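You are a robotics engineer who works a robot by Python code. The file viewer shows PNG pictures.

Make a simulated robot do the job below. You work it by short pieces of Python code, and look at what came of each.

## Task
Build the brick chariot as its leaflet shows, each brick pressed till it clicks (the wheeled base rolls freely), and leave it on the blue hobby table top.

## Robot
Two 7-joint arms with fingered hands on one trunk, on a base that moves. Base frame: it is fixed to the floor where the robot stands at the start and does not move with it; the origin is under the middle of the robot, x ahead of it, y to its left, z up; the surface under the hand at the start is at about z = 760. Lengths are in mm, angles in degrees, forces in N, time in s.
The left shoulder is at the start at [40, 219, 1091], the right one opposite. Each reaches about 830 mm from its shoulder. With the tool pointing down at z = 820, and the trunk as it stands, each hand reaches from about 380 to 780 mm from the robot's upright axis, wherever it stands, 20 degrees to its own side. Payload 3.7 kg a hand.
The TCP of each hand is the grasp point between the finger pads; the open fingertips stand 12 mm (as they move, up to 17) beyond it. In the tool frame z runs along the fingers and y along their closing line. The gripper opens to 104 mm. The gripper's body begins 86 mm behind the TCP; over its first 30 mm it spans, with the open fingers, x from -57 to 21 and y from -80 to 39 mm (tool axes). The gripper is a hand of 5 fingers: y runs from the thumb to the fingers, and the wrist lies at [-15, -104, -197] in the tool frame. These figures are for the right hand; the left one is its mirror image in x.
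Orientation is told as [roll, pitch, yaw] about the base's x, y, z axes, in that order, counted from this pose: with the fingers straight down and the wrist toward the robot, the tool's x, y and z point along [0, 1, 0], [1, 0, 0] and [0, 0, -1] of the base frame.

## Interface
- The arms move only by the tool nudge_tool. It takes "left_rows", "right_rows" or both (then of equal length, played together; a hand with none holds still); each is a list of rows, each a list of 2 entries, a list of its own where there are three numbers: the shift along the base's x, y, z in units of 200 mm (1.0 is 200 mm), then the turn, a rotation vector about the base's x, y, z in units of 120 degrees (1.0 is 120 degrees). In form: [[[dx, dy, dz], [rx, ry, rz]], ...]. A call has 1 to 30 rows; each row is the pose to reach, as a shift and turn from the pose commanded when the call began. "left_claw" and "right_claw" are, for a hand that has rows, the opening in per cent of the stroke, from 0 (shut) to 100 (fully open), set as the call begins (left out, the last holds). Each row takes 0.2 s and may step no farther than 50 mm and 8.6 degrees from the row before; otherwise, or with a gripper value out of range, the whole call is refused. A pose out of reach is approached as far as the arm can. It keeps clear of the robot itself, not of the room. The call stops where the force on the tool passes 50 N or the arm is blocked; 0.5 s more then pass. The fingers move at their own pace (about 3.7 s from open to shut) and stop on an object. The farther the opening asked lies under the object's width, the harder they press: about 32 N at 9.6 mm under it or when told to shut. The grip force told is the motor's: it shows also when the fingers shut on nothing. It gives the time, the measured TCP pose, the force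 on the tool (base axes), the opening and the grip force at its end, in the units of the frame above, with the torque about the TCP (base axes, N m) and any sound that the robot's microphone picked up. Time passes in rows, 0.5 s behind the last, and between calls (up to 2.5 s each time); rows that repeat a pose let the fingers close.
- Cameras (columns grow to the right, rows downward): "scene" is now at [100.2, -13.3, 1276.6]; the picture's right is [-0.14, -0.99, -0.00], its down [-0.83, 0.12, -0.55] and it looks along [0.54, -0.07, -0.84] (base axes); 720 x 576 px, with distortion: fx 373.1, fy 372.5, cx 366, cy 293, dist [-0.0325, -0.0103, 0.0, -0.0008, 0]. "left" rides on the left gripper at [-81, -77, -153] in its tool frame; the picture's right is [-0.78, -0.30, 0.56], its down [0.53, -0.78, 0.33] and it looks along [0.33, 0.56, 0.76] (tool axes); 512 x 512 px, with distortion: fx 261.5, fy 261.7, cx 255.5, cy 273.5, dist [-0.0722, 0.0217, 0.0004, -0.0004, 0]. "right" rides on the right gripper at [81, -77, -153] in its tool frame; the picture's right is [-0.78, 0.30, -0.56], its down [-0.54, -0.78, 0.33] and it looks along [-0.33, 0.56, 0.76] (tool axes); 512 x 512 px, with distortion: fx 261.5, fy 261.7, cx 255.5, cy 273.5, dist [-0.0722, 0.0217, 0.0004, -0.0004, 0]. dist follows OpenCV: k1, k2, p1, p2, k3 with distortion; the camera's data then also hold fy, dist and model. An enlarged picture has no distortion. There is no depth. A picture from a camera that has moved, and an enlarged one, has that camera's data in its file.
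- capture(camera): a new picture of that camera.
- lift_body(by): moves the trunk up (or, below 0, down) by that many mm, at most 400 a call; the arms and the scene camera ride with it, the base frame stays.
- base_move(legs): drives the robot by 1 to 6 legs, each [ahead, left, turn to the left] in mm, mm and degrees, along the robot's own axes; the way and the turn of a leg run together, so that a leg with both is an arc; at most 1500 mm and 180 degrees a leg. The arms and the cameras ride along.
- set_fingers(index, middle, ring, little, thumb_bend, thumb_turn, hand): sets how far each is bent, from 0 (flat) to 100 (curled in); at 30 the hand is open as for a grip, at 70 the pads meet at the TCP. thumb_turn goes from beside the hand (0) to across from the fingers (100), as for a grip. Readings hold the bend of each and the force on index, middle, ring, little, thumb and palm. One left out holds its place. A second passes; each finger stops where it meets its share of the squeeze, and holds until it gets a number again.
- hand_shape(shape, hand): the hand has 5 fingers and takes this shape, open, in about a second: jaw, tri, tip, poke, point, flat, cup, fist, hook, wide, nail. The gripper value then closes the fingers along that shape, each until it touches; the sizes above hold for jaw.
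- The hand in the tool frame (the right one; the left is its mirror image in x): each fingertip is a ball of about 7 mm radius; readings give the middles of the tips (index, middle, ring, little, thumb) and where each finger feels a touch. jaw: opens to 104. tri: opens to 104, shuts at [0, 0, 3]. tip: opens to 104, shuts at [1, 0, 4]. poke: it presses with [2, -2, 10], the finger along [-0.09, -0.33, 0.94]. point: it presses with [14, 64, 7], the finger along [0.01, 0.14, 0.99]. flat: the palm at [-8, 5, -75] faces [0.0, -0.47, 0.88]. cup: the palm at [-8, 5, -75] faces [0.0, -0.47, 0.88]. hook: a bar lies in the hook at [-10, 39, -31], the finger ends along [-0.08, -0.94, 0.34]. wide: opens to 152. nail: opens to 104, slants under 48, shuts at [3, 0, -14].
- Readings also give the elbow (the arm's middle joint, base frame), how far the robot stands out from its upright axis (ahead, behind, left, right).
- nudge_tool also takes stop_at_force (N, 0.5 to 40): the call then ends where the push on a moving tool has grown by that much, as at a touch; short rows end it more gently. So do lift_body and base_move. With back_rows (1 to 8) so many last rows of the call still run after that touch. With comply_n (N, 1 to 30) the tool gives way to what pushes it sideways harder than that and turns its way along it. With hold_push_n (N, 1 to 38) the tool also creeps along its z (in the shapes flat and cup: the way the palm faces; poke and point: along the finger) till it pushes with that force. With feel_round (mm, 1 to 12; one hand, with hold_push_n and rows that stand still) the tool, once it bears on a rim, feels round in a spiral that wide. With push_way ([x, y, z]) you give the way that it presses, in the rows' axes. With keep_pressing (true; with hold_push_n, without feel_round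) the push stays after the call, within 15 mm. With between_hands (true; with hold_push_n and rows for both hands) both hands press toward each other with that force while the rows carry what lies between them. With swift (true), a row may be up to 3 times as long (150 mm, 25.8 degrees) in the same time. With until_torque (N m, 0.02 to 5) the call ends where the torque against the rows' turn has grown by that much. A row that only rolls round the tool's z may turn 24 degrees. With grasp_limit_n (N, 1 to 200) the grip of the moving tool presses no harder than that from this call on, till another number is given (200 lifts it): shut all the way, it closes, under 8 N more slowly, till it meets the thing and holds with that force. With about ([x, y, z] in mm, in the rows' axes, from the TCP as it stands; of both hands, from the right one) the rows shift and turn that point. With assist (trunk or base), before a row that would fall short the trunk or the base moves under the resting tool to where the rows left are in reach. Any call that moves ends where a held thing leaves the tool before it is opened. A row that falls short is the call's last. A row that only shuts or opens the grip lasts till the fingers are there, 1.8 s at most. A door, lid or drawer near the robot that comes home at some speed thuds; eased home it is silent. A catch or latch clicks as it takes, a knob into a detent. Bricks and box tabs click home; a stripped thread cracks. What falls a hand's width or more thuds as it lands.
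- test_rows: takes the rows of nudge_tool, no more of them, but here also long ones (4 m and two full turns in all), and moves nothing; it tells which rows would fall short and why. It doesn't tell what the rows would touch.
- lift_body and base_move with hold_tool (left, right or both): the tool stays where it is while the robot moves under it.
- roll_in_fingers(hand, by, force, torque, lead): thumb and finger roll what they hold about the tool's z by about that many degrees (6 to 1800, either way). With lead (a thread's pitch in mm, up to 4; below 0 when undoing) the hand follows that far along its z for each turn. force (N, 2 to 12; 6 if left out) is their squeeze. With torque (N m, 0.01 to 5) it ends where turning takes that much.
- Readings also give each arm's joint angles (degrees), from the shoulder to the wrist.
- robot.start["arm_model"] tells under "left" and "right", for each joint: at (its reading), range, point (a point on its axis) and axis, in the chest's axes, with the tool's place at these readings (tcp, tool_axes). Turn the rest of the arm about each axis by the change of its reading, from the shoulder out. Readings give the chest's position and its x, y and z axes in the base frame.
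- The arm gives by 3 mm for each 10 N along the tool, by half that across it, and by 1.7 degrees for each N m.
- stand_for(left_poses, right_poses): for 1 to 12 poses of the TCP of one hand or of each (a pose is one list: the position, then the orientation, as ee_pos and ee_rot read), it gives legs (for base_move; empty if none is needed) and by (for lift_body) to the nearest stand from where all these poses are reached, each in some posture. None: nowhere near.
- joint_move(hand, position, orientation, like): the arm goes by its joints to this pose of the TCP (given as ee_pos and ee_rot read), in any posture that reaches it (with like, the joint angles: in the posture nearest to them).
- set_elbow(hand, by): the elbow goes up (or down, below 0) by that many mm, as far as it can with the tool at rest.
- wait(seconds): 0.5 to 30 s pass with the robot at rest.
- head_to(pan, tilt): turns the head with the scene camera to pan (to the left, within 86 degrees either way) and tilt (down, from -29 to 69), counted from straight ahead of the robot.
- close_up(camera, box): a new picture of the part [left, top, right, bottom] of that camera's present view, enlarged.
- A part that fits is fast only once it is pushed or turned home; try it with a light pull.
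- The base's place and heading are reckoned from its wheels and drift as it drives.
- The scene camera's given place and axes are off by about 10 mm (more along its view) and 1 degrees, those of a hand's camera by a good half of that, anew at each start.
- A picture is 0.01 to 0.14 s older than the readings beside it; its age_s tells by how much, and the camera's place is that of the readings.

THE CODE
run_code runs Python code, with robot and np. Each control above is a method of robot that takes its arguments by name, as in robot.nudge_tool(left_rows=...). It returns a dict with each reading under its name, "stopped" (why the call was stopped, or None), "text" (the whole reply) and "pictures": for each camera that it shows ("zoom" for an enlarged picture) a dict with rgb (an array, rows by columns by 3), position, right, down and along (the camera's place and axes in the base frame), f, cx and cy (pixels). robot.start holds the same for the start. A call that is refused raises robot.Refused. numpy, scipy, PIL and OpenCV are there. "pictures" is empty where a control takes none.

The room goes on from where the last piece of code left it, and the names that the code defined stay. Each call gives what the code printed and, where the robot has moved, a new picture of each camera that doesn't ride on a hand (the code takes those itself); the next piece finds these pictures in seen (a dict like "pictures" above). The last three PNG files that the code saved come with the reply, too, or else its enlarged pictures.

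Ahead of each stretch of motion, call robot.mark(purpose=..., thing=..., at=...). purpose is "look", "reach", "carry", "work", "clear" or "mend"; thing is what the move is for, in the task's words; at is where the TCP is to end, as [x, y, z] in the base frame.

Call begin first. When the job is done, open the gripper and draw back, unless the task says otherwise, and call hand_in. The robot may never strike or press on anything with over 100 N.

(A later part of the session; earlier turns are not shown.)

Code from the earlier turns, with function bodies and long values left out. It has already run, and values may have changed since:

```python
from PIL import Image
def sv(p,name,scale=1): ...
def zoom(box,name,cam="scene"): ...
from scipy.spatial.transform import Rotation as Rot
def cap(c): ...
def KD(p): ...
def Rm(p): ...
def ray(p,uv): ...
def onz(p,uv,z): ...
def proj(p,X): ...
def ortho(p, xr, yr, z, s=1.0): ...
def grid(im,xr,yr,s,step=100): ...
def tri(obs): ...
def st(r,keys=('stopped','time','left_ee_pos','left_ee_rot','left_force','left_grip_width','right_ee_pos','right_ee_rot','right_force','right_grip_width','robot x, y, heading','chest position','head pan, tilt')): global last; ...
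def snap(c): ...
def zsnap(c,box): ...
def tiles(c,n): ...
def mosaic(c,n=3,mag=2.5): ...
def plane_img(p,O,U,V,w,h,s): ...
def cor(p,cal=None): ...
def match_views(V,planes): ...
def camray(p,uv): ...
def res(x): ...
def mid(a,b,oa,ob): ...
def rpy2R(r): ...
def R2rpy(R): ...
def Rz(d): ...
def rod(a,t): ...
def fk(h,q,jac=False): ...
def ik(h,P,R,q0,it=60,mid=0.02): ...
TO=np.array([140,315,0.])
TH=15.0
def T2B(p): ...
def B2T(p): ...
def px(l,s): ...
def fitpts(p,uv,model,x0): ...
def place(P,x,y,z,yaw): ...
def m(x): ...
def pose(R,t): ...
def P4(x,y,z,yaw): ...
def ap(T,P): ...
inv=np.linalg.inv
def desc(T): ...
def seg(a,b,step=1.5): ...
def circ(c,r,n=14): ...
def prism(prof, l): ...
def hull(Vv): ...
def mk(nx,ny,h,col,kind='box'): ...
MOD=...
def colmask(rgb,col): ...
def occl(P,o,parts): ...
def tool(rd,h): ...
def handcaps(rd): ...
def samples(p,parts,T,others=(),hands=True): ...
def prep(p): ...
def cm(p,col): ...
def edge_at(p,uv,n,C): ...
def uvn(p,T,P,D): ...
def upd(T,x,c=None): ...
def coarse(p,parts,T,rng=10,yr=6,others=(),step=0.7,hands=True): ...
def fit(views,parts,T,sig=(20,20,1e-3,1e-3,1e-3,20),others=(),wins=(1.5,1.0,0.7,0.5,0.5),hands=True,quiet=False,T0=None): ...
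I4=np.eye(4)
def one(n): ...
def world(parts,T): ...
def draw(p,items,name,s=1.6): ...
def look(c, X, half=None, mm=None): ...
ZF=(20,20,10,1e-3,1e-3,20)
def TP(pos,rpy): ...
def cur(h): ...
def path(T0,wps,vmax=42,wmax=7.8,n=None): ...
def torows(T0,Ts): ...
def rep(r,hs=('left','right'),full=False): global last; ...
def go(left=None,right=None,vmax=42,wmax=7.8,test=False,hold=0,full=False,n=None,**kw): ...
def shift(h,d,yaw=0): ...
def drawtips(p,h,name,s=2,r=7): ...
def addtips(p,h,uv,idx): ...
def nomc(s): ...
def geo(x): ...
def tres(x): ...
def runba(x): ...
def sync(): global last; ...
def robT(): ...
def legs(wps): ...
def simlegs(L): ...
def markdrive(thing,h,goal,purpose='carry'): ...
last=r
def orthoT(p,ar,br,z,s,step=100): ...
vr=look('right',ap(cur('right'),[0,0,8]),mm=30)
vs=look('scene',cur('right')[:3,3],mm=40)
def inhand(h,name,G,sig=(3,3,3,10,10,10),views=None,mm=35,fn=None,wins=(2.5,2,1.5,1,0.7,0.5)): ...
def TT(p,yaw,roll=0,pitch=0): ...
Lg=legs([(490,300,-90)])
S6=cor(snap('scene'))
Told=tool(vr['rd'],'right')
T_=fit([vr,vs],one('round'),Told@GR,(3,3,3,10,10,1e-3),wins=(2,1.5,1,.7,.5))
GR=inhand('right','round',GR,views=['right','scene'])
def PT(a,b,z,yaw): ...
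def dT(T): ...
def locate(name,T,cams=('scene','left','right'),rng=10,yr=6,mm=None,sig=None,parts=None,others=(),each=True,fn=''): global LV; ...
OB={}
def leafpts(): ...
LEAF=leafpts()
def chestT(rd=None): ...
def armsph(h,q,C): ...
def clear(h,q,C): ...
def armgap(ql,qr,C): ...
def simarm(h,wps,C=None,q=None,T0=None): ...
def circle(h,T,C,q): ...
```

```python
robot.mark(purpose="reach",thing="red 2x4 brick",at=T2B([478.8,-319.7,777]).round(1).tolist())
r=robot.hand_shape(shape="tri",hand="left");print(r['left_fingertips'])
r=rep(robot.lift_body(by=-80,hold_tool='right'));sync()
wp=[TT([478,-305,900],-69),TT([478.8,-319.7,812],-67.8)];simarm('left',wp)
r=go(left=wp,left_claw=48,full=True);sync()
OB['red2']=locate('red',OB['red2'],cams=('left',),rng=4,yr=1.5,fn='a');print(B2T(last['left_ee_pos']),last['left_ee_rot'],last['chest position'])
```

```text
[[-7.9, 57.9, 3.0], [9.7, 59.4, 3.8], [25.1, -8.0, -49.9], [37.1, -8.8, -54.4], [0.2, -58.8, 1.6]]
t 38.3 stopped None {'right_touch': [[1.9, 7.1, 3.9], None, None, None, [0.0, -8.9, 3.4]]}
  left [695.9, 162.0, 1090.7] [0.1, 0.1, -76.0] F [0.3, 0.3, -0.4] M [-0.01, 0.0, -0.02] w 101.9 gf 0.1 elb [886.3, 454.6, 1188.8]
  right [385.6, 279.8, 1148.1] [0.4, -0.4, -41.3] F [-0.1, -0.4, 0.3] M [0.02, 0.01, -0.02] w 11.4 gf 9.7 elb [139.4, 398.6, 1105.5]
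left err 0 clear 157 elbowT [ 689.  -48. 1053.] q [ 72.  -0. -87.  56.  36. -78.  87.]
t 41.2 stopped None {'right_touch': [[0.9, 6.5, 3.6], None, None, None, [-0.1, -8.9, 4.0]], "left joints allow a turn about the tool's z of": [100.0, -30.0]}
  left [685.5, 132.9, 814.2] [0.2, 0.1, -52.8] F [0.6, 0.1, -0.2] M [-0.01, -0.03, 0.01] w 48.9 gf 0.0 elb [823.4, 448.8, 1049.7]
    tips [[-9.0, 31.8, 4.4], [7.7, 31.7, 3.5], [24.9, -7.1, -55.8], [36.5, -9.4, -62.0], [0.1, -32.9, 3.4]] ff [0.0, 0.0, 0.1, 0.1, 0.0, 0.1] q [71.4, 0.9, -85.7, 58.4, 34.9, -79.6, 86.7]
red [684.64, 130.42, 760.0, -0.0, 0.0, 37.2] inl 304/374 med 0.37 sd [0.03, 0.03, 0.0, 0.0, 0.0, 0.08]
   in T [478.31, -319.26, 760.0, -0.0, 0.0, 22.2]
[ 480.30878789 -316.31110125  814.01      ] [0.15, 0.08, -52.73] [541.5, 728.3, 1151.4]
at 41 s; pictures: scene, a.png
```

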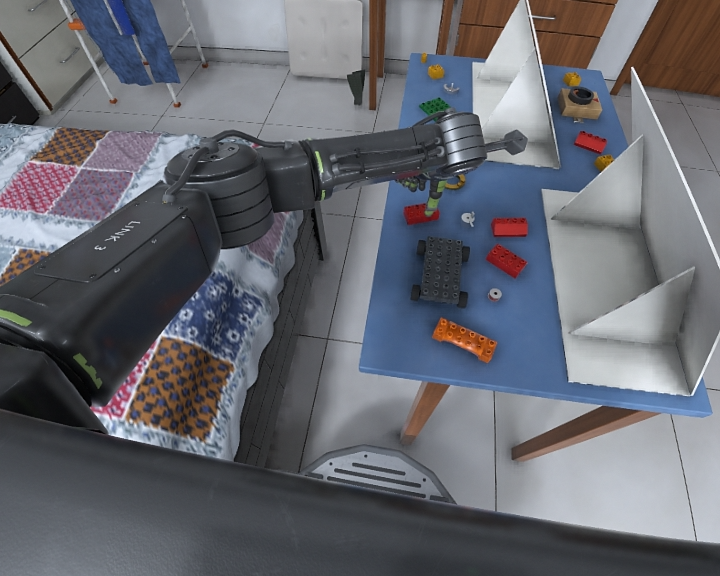

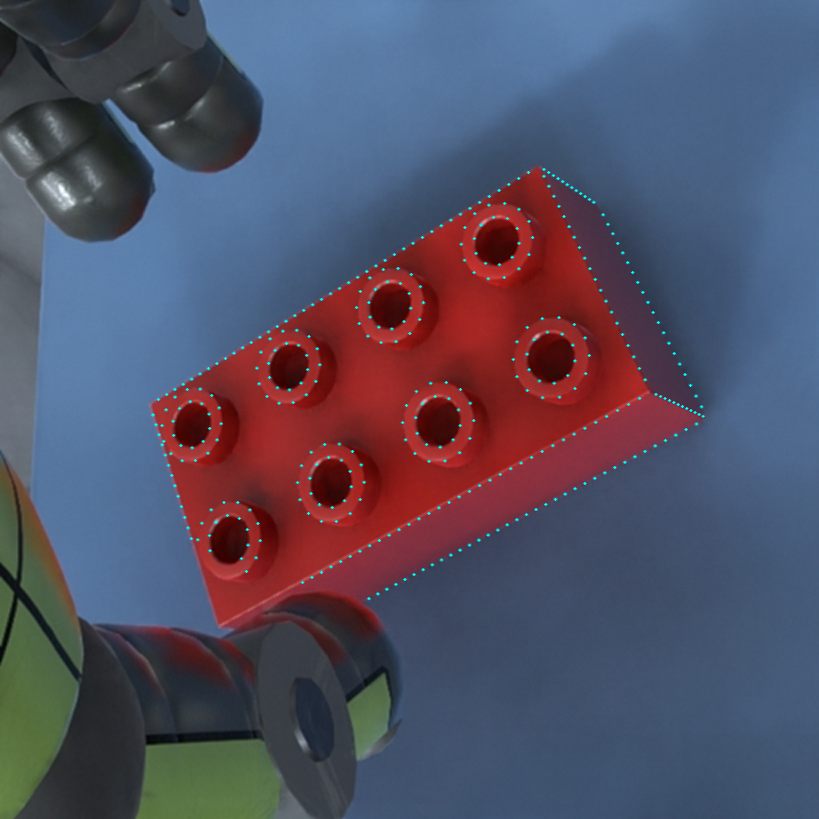

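```python
def descend(h,T,up=18,**kw):
    U=T.copy();U[2,3]+=up;return go(**{h:[U,T]},vmax=14,**kw)
def close(h,N,rows=4,d=(0,0,0),**kw):
    r=rep(robot.nudge_tool(**{h+'_rows':[[(np.array(d)/200).tolist(),[0,0,0]]]*rows,h+'_claw':0},grasp_limit_n=N,**kw),[h],True);sync();return r
r=descend('left',TT([478.5,-319.7,777.0],-67.8));sync();print(desc(inv(cur('left'))@OB['red2']))
r=close('left',25)
GL=inhand('left','red',inv(cur('left'))@OB['red2'],mm=48,fn='a');print(dT(cur('left')@GL))
```

```text
t 42.6 stopped None {'right_touch': [[1.0, 7.4, 3.9], None, None, None, [-0.3, -9.3, 3.2]], "left joints allow a turn about the tool's z of": [100.0, -20.0]}
  left [687.2, 127.1, 775.2] [-0.3, -0.1, -52.8] F [-0.1, 0.7, -0.3] M [-0.02, 0.02, -0.01] w 48.9 gf 0.0 elb [808.9, 457.2, 1033.1]
[0.73, -3.68, 15.73, -179.76, 0.2, -0.03]
t 44.7 stopped None {'left_mean force': [0.03, 0.09, 0.0], 'left_touch': [[-10.4, 14.2, 3.9], [9.0, 14.2, 4.1], None, None, [0.0, -17.8, 2.8]], 'right_mean force': [-0.01, -0.08, 0.2], 'right_touch': [[0.8, 7.4, 4.1], None, None, None, [0.7, -9.4, 2.7]], "left joints allow a turn about the tool's z of": [100.0, -20.0]}
  left [687.1, 126.9, 775.7] [-0.3, -0.2, -52.8] F [0.6, 1.0, 0.5] M [-0.02, -0.01, 0.04] w 21.3 gf 24.5 elb [808.9, 457.2, 1033.1]
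    tips [[-10.5, 18.0, 4.6], [9.1, 19.5, 3.5], [23.9, -6.9, -62.8], [35.3, -7.1, -68.2], [0.3, -21.9, 3.4]] ff [13.0, 11.5, 0.0, 0.0, 24.4, 0.0] q [68.0, -1.3, -86.6, 52.1, 32.2, -74.1, 86.9]
red [685.14, 128.12, 759.75, -0.06, -0.44, 36.43] inl 235/286 med 0.34 sd [0.13, 0.07, 0.19, 0.18, 0.16, 0.1]
   in hand [-0.06 -1.59 16.48] up in tool [-0.012  0.004 -1.   ] x in tool [ 1.     0.013 -0.012]
[478.19, -321.61, 759.75, -0.06, -0.44, 21.43]
at 45 s; pictures: scene, a.png
```

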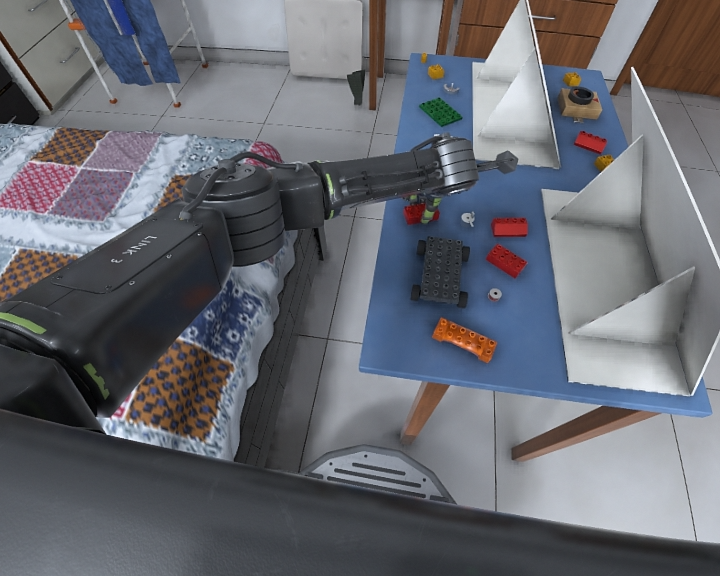

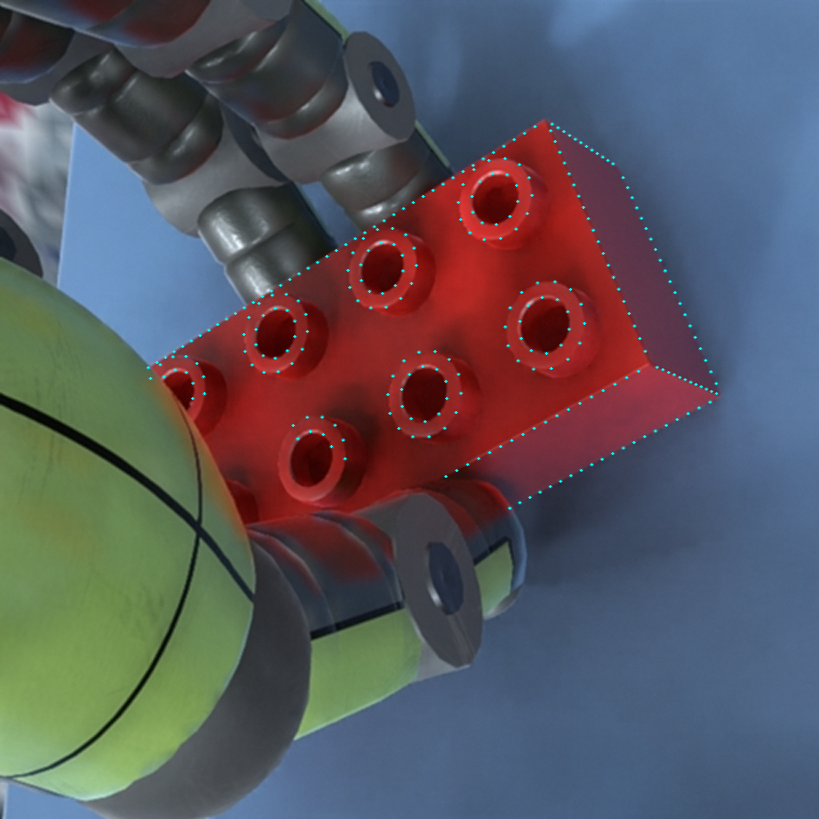

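```python
print(robot.test_rows(left_rows=[[[0,0,0],[0,0,0]]])['text'],ap(cur('left'),last['left_fingertips']).round(1).tolist())
OB['base'][2,3]=782.3
ASM=[('base',I4)]
Lt=P4(32,0,10,90)
def goal(Lt,G,up=0): 
    T=OB['base']@Lt@inv(G);T[2,3]+=up;return T
robot.mark(purpose="carry",thing="red 2x4 brick",at=goal(Lt,GL)[:3,3].round(1).tolist())
wp=[shift('left',[0,0,58]),goal(Lt,GL,32),goal(Lt,GL,10)];simarm('left',wp)
r=go(left=wp,vmax=28);print(dT(cur('left')));sync();print(dT(cur('left')),dT(wp[-1]))
def measure(h,name,Lt,G,cams=None,mm=55,fn='abc',rng=0,gs=(2,2,2,5,5,5)):
    out=[]
    for c,n in zip(cams or [h],fn):
        Tb=cur(h)@G;v=look(c,ap(Tb,[0,0,MOD[name]['h']/2-5]),mm=mm if c==h else max(mm,70));A_=OB['base']
        if rng: A_=coarse(v,ASM,A_,rng,3,[(name,Tb)])
        g_=tuple(gs[:5])+((1e-3,) if name=='round' else (gs[5],))
        if c!=h: g_=(3,3,1e-3,1e-3,1e-3,g_[5])
        Tb=fit([v],one(name),Tb,g_,world(ASM,A_),wins=(2.5,2,1.5,1,.7,.5))
        A_=fit([v],ASM,A_,(10,10,1.0 if c==h else 1e-3,0.3 if c==h else 1e-3,0.3 if c==h else 1e-3,10),[(name,Tb)],wins=(2.5,2,1.5,1,.7,.5))
        E=inv(A_@pose(np.eye(3),Lt[:3,3]))@Tb@pose(Lt[:3,:3].T,[0,0,0]);print('>>',c,'offset in base axes',desc(E),'base',dT(A_))
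        draw(v,[(ASM,A_),(one(name),Tb)],n+'.png',1.8 if c!='scene' else 1.4);out.append((A_,Tb,v))
        if c==h:
            G=inv(cur(h))@Tb;d=desc(A_);OB['base']=P4(d[0],d[1],782.3,d[5]);print('   G',desc(G))
    return G,out
GL,out=measure('left','red',Lt,GL,['left','scene','right'])
```

```text
every row is in reach
left fingertips at the last pose, as now bent (base frame): [[688.0, 107.0, 772.0], [704.0, 118.0, 772.0], [701.0, 148.0, 839.0], [710.0, 155.0, 844.0], [672.0, 145.0, 773.0]] [[688.7, 106.3, 771.8], [705.2, 116.9, 772.8], [701.0, 147.3, 838.9], [710.0, 154.4, 844.3], [673.2, 144.6, 772.7]]
left err 0 clear 143 elbowT [ 737.  -43. 1038.] q [ 69.   9. -89.  88.  32. -81.  84.]
t 46.9 stopped None {'left_touch': [[-9.1, 14.8, 4.6], [7.8, 14.4, 4.1], None, None, [-0.4, -16.9, 2.8]], 'right_touch': [[0.3, 6.5, 4.3], None, None, None, [0.5, -8.6, 2.3]], "left joints allow a turn about the tool's z of": [130.0, -80.0]}
  left [612.8, 221.3, 818.4] [-0.4, 0.0, -75.9] F [0.8, 0.0, -0.3] M [-0.01, 0.01, 0.0] w 21.1 gf 24.6 elb [863.1, 461.3, 1043.7]
[432.44, -212.88, 818.4, 180.0, 0.4, -0.9]
[431.45, -212.8, 818.33, 179.8, 0.46, -0.78] [433.47, -213.69, 818.79, 179.78, 0.67, -0.82]
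red [610.76, 222.61, 801.93, 0.16, 0.14, 12.05] inl 245/289 med 0.37 sd [0.13, 0.11, 0.22, 0.22, 0.18, 0.12]
base [605.22, 251.99, 780.87, -0.08, 0.04, -76.47] inl 274/302 med 0.41 sd [0.16, 0.08, 0.26, 0.17, 0.21, 0.1]
>> left offset in base axes [-2.16, -1.52, 11.07, -0.06, 0.13, -1.48] base [433.06, -181.27, 780.87, -0.08, 0.04, -91.47]
   G [-0.54, -1.77, 16.4, -179.62, 0.31, 2.17]
red [610.61, 223.07, 801.93, 0.16, 0.14, 11.83] inl 259/308 med 0.46 sd [0.05, 0.07, 0.0, 0.0, 0.0, 0.16]
base [605.03, 253.77, 782.3, -0.0, 0.0, -76.5] inl 557/603 med 0.37 sd [0.03, 0.04, 0.0, 0.0, 0.0, 0.05]
>> scene offset in base axes [-0.84, -1.75, 9.63, -0.14, 0.16, -1.67] base [433.34, -179.5, 782.3, -0.0, 0.0, -91.5]
red [610.91, 222.05, 801.93, 0.16, 0.14, 12.23] inl 55/284 med 0.41 sd [0.17, 0.12, 0.0, 0.0, 0.0, 0.58]
base [604.82, 252.09, 782.3, 0.0, -0.0, -76.47] inl 481/567 med 0.28 sd [0.04, 0.04, 0.0, 0.0, 0.0, 0.07]
>> right offset in base axes [-1.37, -1.1, 9.63, -0.14, 0.16, -1.3] base [432.7, -181.07, 782.3, 0.0, -0.0, -91.47]
at 47 s; pictures: scene, a.png, b.png, c.png
```

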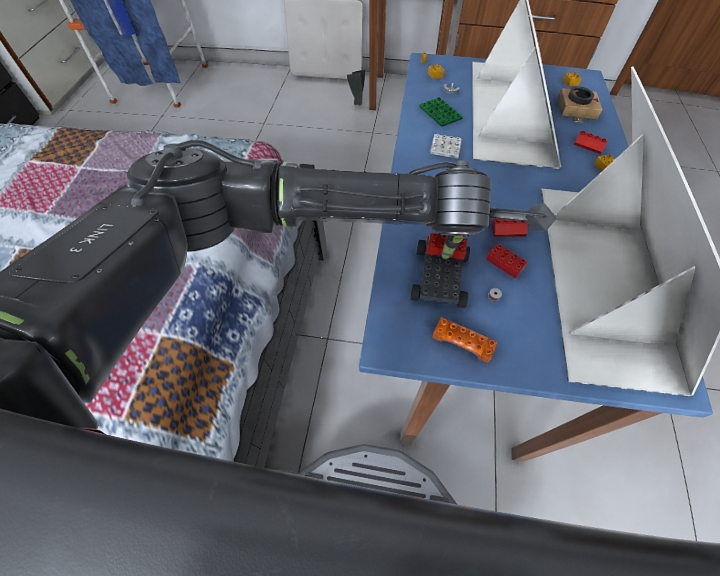

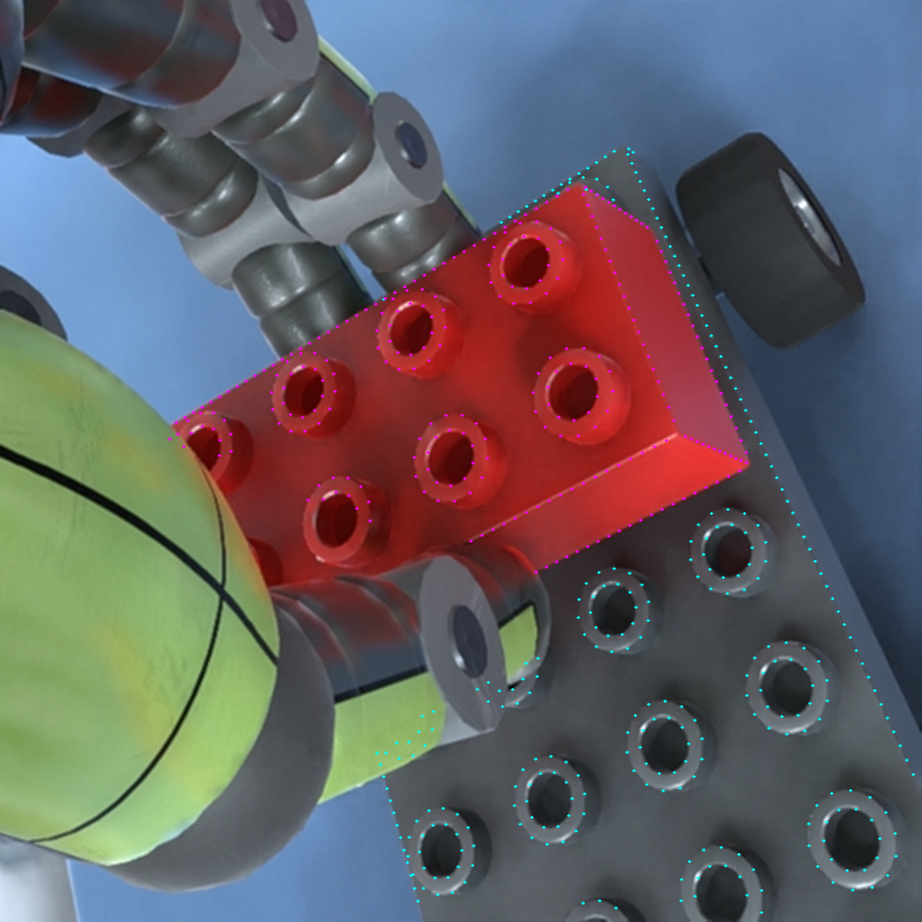

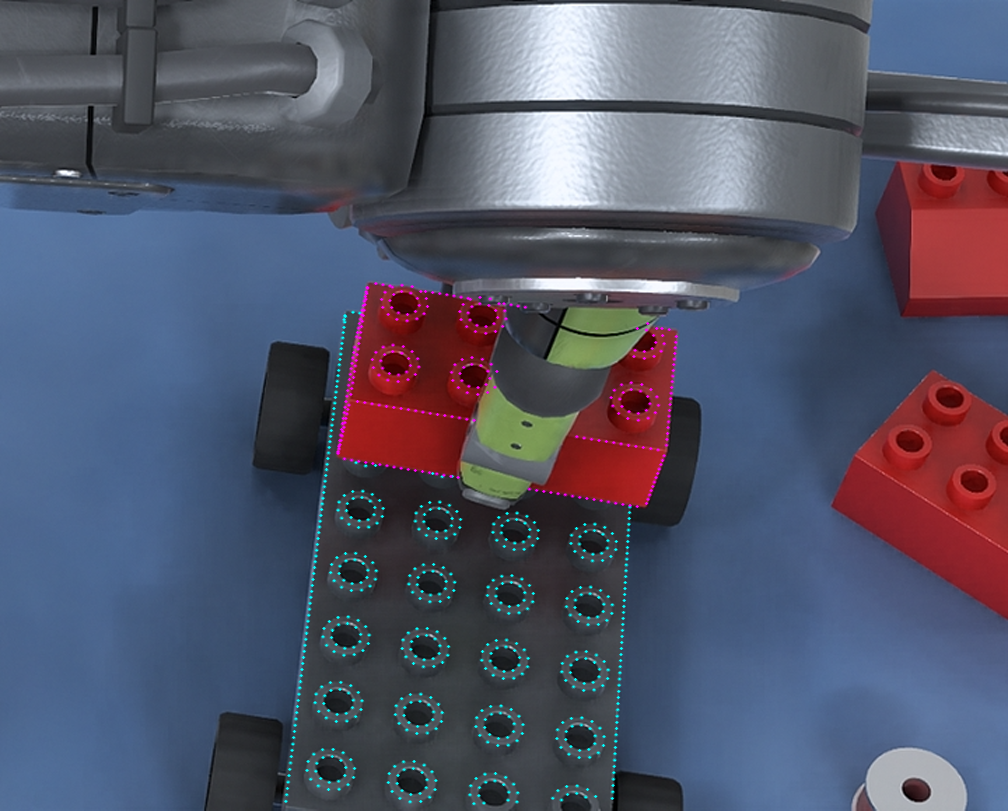

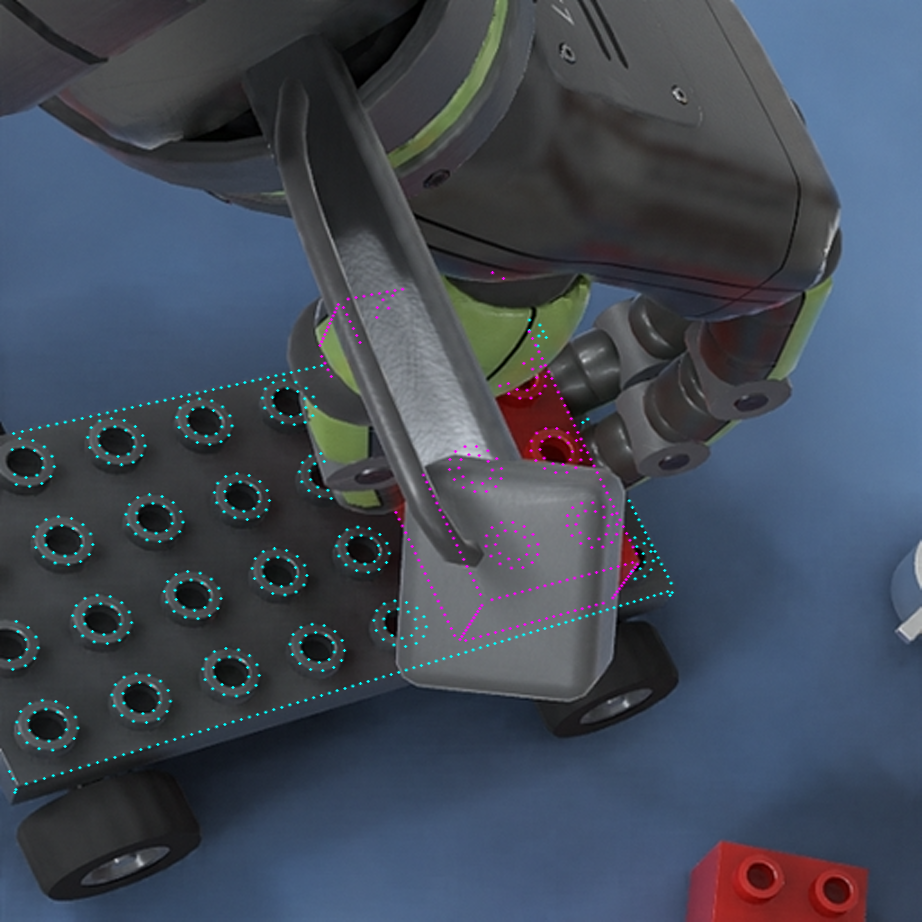

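```python
def corrected(h,out,Lt,up,level=True,yaw=True):
    A_,Tb,v=out[0];d=desc(A_);W=A_@Lt;W=pose(Rz(d[5])@Lt[:3,:3],W[:3,3]+[0,0,up])
    rv=Rot.from_matrix(W[:3,:3]@Tb[:3,:3].T).as_rotvec()
    if not yaw: rv=np.cross(Tb[:3,2],[0,0,1])
    if not level: rv[:2]=0
    W[:3,:3]=Rot.from_rotvec(rv).as_matrix()@Tb[:3,:3]
    return W@inv(Tb)@cur(h)
r=go(left=corrected('left',out,Lt,5.8),n=3);sync()
GL,out=measure('left','red',Lt,GL,['left','scene'])
```

```text
t 47.8 stopped None {'left_touch': [[-9.2, 13.9, 4.0], [7.6, 14.7, 3.7], None, None, [-0.3, -16.8, 2.4]], 'right_touch': [[0.4, 6.7, 4.9], None, None, None, [1.3, -8.4, 2.7]], "left joints allow a turn about the tool's z of": [130.0, -80.0]}
  left [614.6, 220.9, 813.2] [-0.3, 0.1, -74.6] F [-0.2, -0.6, 0.2] M [0.0, 0.01, -0.01] w 20.6 gf 25.0 elb [865.0, 465.9, 1039.5]
red [614.01, 221.48, 797.19, 0.53, -0.27, 14.91] inl 239/287 med 0.30 sd [0.12, 0.1, 0.2, 0.2, 0.17, 0.11]
base [605.83, 252.47, 781.29, -0.07, 0.03, -76.42] inl 261/294 med 0.35 sd [0.14, 0.07, 0.23, 0.16, 0.19, 0.08]
>> left offset in base axes [0.03, 0.66, 5.92, 0.33, 0.49, 1.34] base [433.77, -180.97, 781.29, -0.07, 0.03, -91.42]
   G [-0.41, -1.51, 16.26, -179.42, 0.57, 0.53]
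red [613.33, 221.83, 797.19, 0.53, -0.27, 14.78] inl 243/306 med 0.42 sd [0.05, 0.06, 0.0, 0.0, 0.0, 0.16]
base [605.01, 253.76, 782.3, -0.0, 0.0, -76.53] inl 531/582 med 0.36 sd [0.04, 0.04, 0.0, 0.0, 0.0, 0.06]
>> scene offset in base axes [0.99, 0.65, 4.89, 0.27, 0.53, 1.31] base [433.31, -179.51, 782.3, -0.0, 0.0, -91.53]
at 48 s; pictures: scene, a.png, b.png
```

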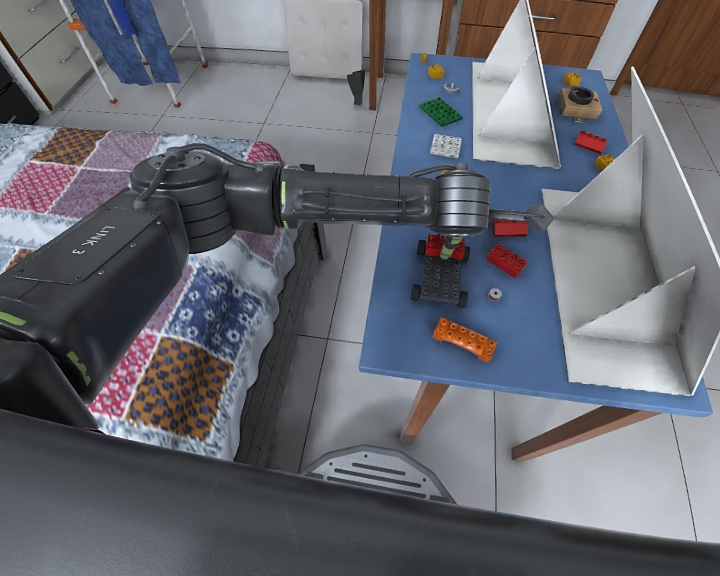

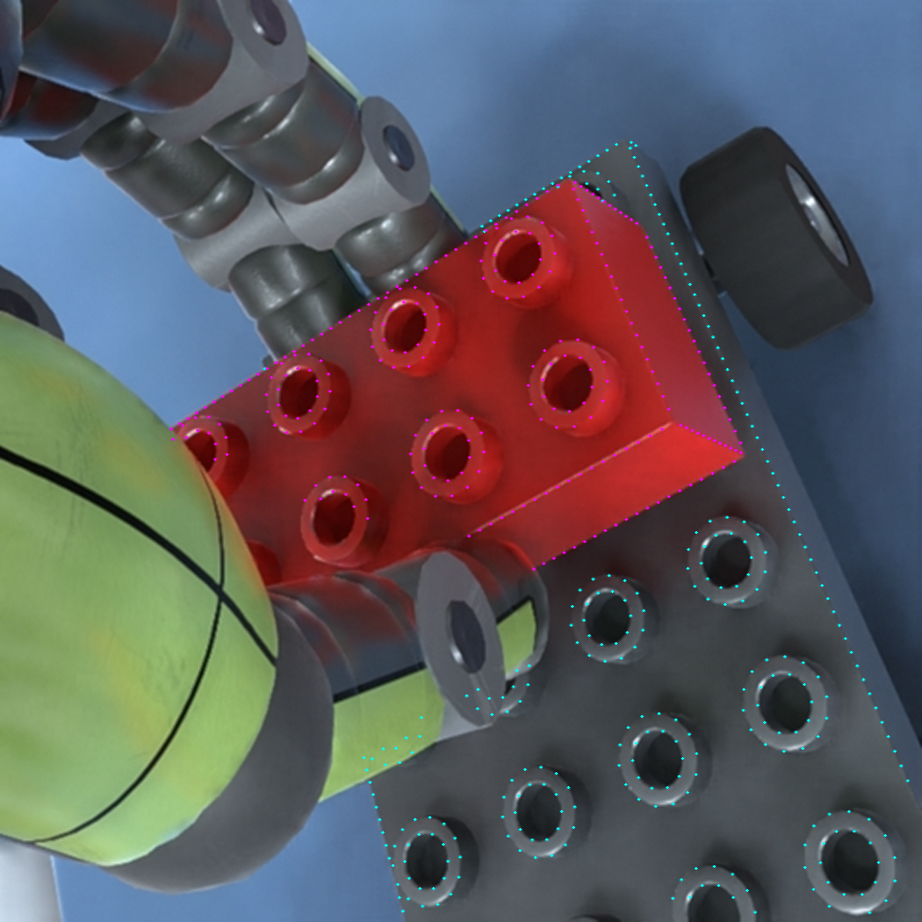

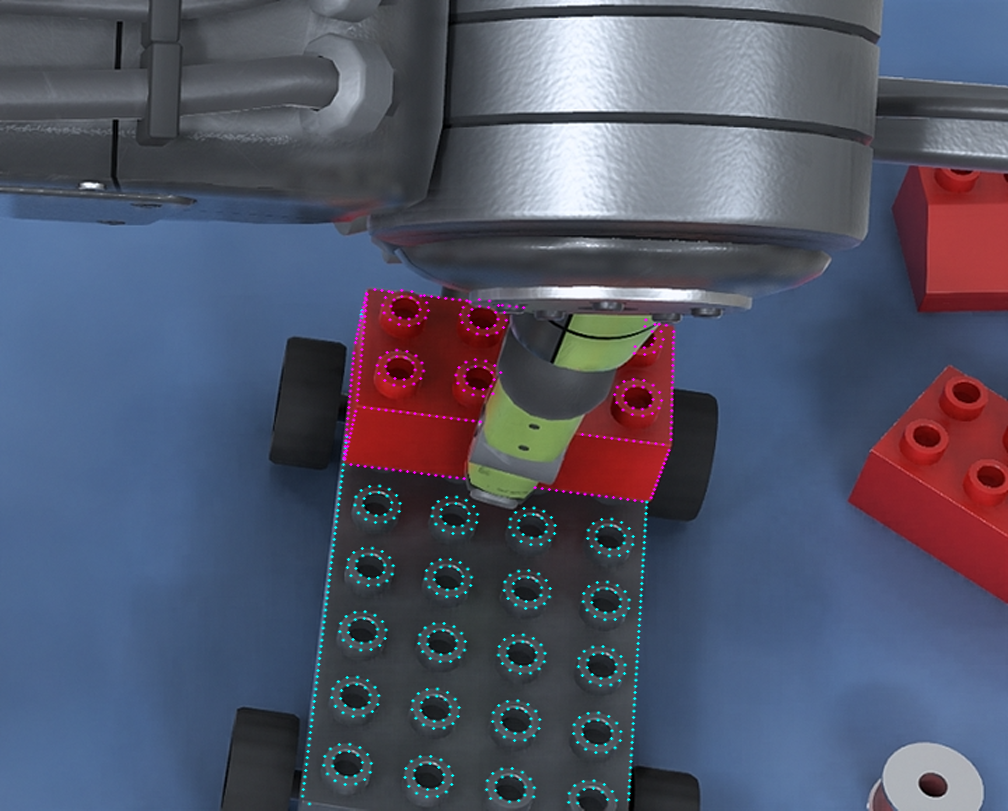

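```python
def press(h,out,Lt,depth,N,k=0.6,step=1.5,yaw=True,level=True,**kw):
    A_,Tb,v=out[0];z=(inv(A_@Lt)@Tb)[2,3];T1=corrected(h,out,Lt,z,yaw=yaw,level=level);T0=cur(h)
    rv=Rot.from_matrix(T1[:3,:3]@T0[:3,:3].T).as_rotvec()*k;Rk=Rot.from_rotvec(rv).as_matrix()
    pb=(A_@Lt)[:3,3].copy();pb[2]=Tb[2,3];T1=pose(Rk@T0[:3,:3],pb+Rk@(T0[:3,3]-Tb[:3,3]));Ts=[]
    for d in np.r_[0.3,np.arange(step,depth+.01,step)]:
        T=T1.copy();T[2,3]-=d;Ts.append(T)
    r=rep(robot.nudge_tool(**{h+'_rows':torows(T0,Ts)},stop_at_force=N,**kw),full=True,hs=[h]);sync();return r
robot.mark(purpose="work",thing="red 2x4 brick",at=goal(Lt,GL)[:3,3].round(1).tolist())
r=press('left',out,Lt,14,20)
GL,out=measure('left','red',Lt,GL,['left','scene'])
```

```text
t 50.1 stopped None {'left_touch': [[-8.0, 14.0, 4.3], [7.9, 14.1, 4.2], None, None, [-0.1, -16.8, 2.8]], 'right_touch': [[1.0, 6.7, 4.1], None, None, None, [0.6, -8.5, 3.7]], "left joints allow a turn about the tool's z of": [130.0, -70.0]}
  left [615.8, 218.0, 810.2] [-0.9, -1.0, -75.1] F [1.2, -0.6, 14.8] M [0.04, 0.0, -0.01] w 21.2 gf 25.3 elb [860.2, 469.0, 1036.4]
    tips [[-9.3, 17.8, 4.3], [7.6, 18.9, 3.6], [24.6, -3.4, -65.2], [36.7, -6.0, -70.4], [0.3, -21.9, 3.4]] ff [14.3, 13.2, 0.1, 0.1, 27.3, 0.0] q [68.7, 8.6, -90.4, 86.8, 31.3, -79.6, 85.6]
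red [612.9, 219.06, 793.72, -0.32, -0.14, 13.95] inl 241/285 med 0.32 sd [0.12, 0.11, 0.2, 0.21, 0.17, 0.11]
base [604.37, 251.81, 782.51, -0.05, -0.08, -74.81] inl 115/275 med 0.92 sd [0.27, 0.17, 0.52, 0.26, 0.28, 0.25]
>> left offset in base axes [1.86, -0.36, 1.17, 0.2, -0.23, -1.25] base [432.2, -181.22, 782.51, -0.05, -0.08, -89.81]
   G [-0.08, -1.56, 15.25, -179.25, 1.01, 1.03]
red [613.31, 218.89, 793.72, -0.32, -0.14, 13.82] inl 215/306 med 0.38 sd [0.05, 0.07, 0.0, 0.0, 0.0, 0.15]
base [605.44, 251.44, 782.3, -0.0, 0.0, -76.29] inl 569/629 med 0.37 sd [0.03, 0.04, 0.0, 0.0, 0.0, 0.05]
>> scene offset in base axes [1.49, -0.07, 1.42, 0.14, -0.32, 0.11] base [433.13, -181.86, 782.3, -0.0, 0.0, -91.29]
at 50 s; pictures: scene, a.png, b.png
```

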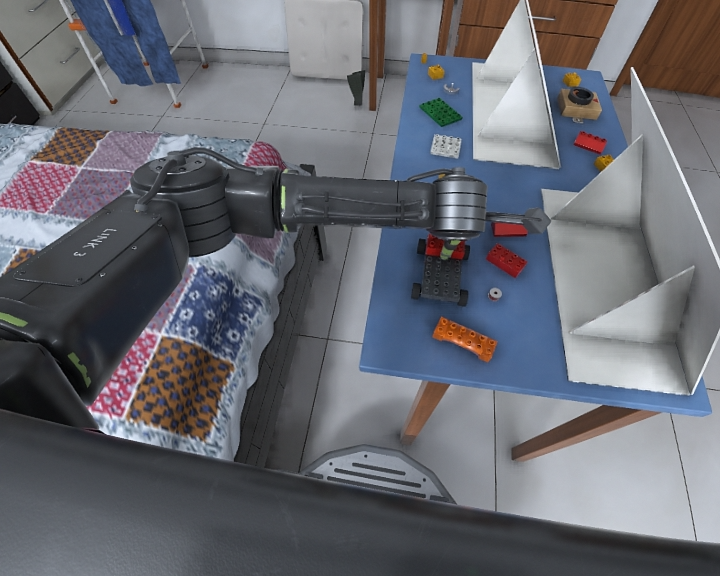

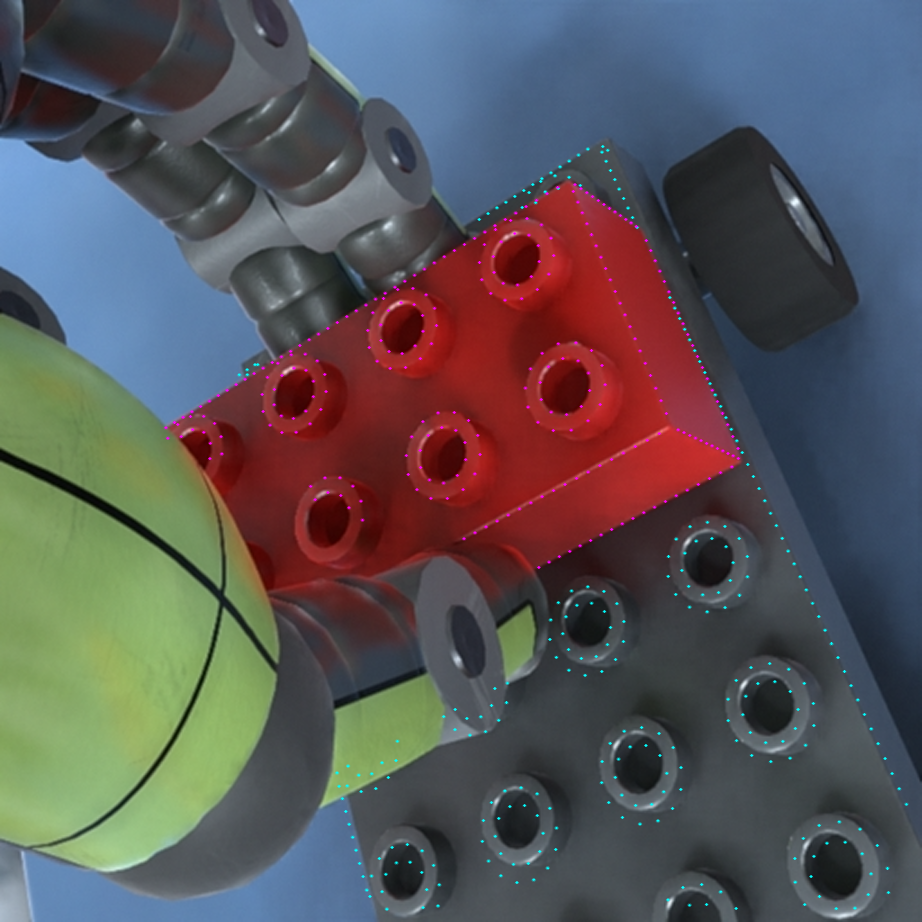

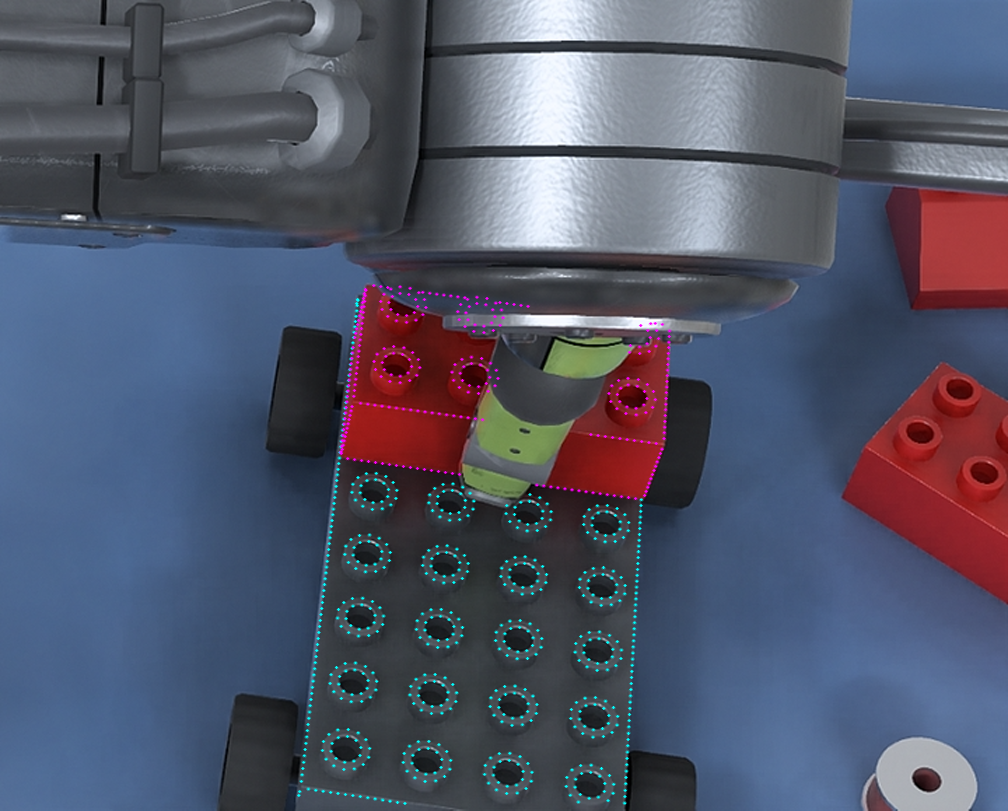

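```python
def push(h,depth,N,step=1.5,**kw):
    r=rep(robot.nudge_tool(**{h+'_rows':[[[0,0,-d/200],[0,0,0]] for d in np.arange(step,depth+.01,step)]},stop_at_force=N,**kw),[h],True);sync();return r
r=push('left',10.5,14)
GL,out=measure('left','red',Lt,GL,['left','scene'],rng=4)
```

```text
t 52.2 stopped stopped in row 7 (left hand): the force on the tool changed by as much as was asked; the commanded pose now lies on the row's line, as far along as the tool got {'left_touch': [[-7.9, 13.7, 4.4], [8.2, 13.5, 3.6], None, None, [-1.0, -18.4, 4.1]], 'right_touch': [[0.3, 6.4, 4.5], None, None, None, [-0.2, -8.6, 2.6]], "left joints allow a turn about the tool's z of": [130.0, -70.0], 'stopped in row 7 (left hand)': "the force on the tool changed by as much as was asked; the commanded pose now lies on the row's line, as far along as the tool got"}
  left [615.5, 214.5, 808.7] [-1.0, -1.2, -75.1] F [0.7, 0.3, 4.0] M [0.01, -0.02, 0.01] w 21.6 gf 25.4 elb [863.3, 463.9, 1037.7]
    tips [[-7.3, 17.9, 3.6], [7.6, 17.5, 3.6], [24.6, -3.4, -65.2], [36.7, -6.0, -70.4], [0.3, -21.9, 3.4]] ff [13.6, 12.1, 0.1, 0.0, 25.8, 0.0] q [69.0, 8.4, -90.9, 86.5, 31.2, -79.1, 86.1]
red [613.9, 217.26, 793.51, -0.72, -0.9, 13.79] inl 247/285 med 0.37 sd [0.13, 0.12, 0.22, 0.22, 0.2, 0.13]
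base [606.28, 248.5, 782.18, 0.02, -0.04, -76.33] inl 257/292 med 0.38 sd [0.15, 0.07, 0.23, 0.15, 0.18, 0.09]
>> left offset in base axes [0.17, 0.02, 1.31, 0.88, -0.67, 0.11] base [433.18, -184.91, 782.18, 0.02, -0.04, -91.33]
   G [0.31, -1.81, 15.84, -179.4, 1.78, 1.3]
red [613.39, 217.62, 793.51, -0.72, -0.9, 13.61] inl 194/306 med 0.44 sd [0.06, 0.08, 0.0, 0.0, 0.0, 0.18]
base [605.71, 249.14, 782.3, -0.0, 0.0, -76.4] inl 566/633 med 0.38 sd [0.03, 0.04, 0.0, 0.0, 0.0, 0.05]
>> scene offset in base axes [0.44, 0.05, 1.21, 0.9, -0.72, -0.0] base [432.79, -184.15, 782.3, -0.0, 0.0, -91.4]
at 52 s; pictures: scene, a.png, b.png
```

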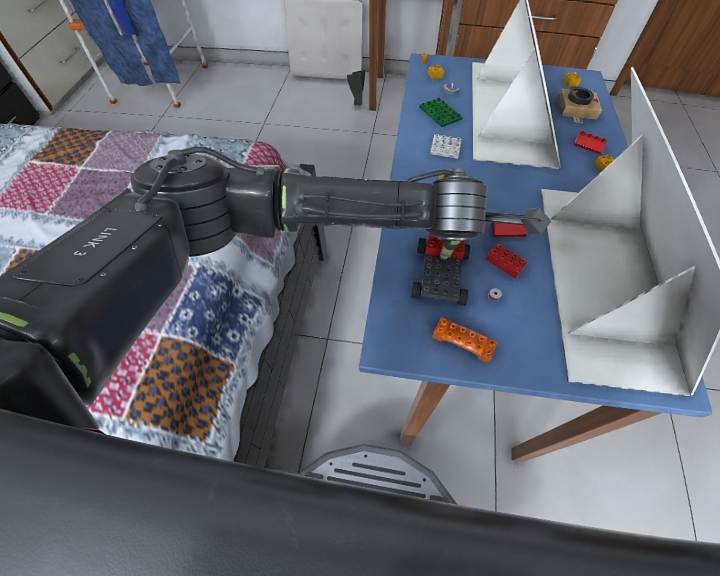

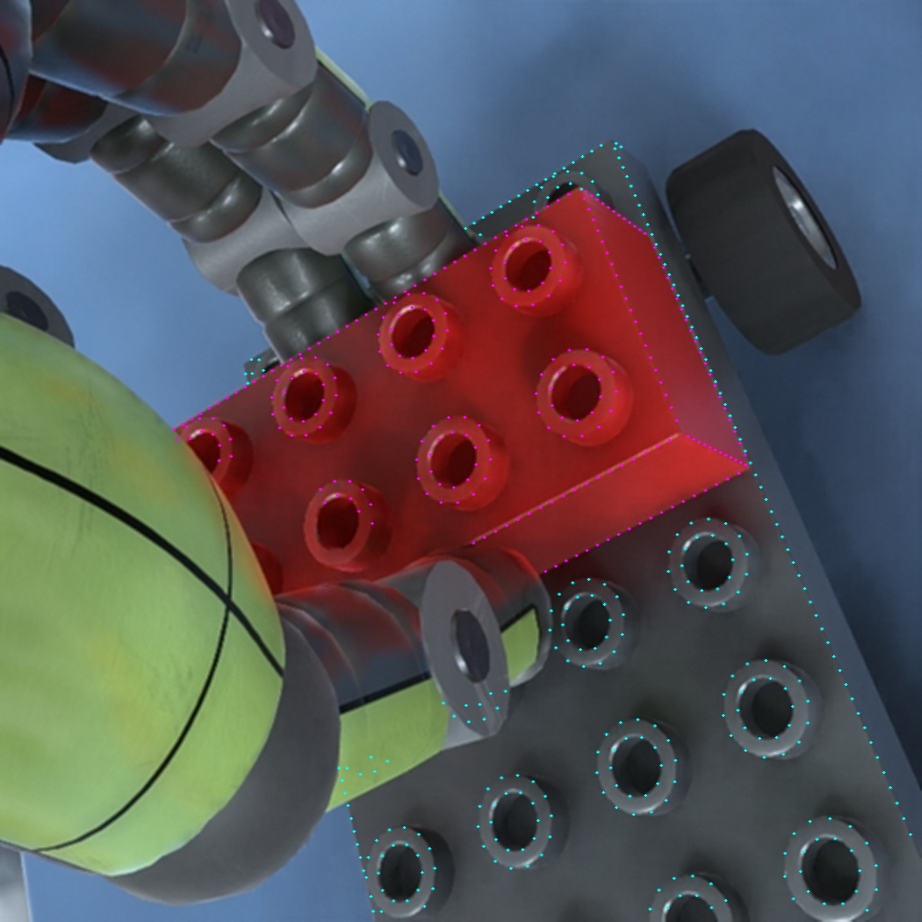

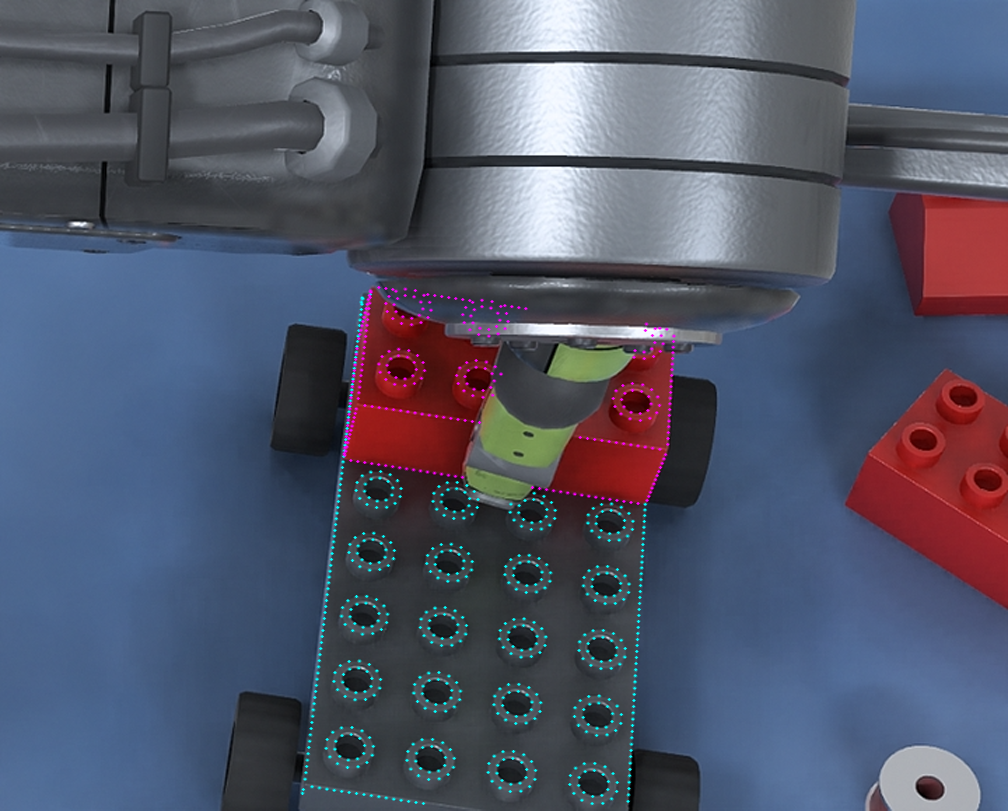

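```python
def hpush(h,N,rows=8,**kw):
    r=rep(robot.nudge_tool(**{h+'_rows':[[[0,0,0],[0,0,0]]]*rows},hold_push_n=N,push_way=[0,0,-1],**kw),[h],True);sync();return r
r=hpush('left',37,9,grasp_limit_n=32)
GL,out=measure('left','red',Lt,GL,['left','scene'],rng=5)
```

```text
t 54.6 stopped None {'left_mean force': [2.66, 0.6, 30.57], 'left_touch': [[-8.0, 14.7, 4.8], [10.3, 14.8, 2.3], None, None, [2.4, -18.7, 4.6]], 'right_mean force': [-0.09, 0.08, -0.07], 'right_touch': [[1.2, 6.2, 4.9], None, None, None, [0.7, -9.5, 3.1]], "left joints allow a turn about the tool's z of": [60.0, -70.0]}
  left [613.0, 213.5, 807.4] [-1.3, -1.8, -74.9] F [4.5, 0.5, 36.4] M [0.4, -0.04, 0.08] w 21.6 gf 32.3 elb [860.5, 469.2, 1034.6]
    tips [[-7.3, 17.9, 3.6], [9.2, 19.5, 3.3], [24.6, -3.4, -65.2], [36.7, -6.0, -70.4], [1.8, -20.9, 2.8]] ff [19.9, 18.2, 0.0, 0.0, 52.6, 0.0] q [68.4, 8.0, -90.5, 85.0, 30.4, -78.2, 85.7]
red [613.82, 214.56, 791.84, -0.86, -0.75, 13.68] inl 200/244 med 0.41 sd [0.28, 0.24, 0.38, 0.35, 0.28, 0.15]
base [606.29, 245.89, 780.6, -0.02, -0.01, -76.36] inl 248/293 med 0.38 sd [0.15, 0.07, 0.23, 0.15, 0.18, 0.09]
>> left offset in base axes [0.23, -0.08, 1.22, 0.77, -0.85, 0.03] base [432.52, -187.44, 780.6, -0.02, -0.01, -91.36]
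   G [1.56, -1.41, 14.72, -179.05, 2.08, 1.57]
red [614.18, 213.43, 791.84, -0.86, -0.75, 13.39] inl 149/263 med 0.60 sd [0.08, 0.13, 0.0, 0.0, 0.0, 0.28]
base [606.49, 246.16, 782.3, -0.0, 0.0, -76.42] inl 557/644 med 0.38 sd [0.03, 0.04, 0.0, 0.0, 0.0, 0.05]
>> scene offset in base axes [1.62, -0.21, -0.46, 0.75, -0.86, -0.2] base [432.78, -187.23, 782.3, -0.0, 0.0, -91.42]
at 55 s; pictures: scene, a.png, b.png
```

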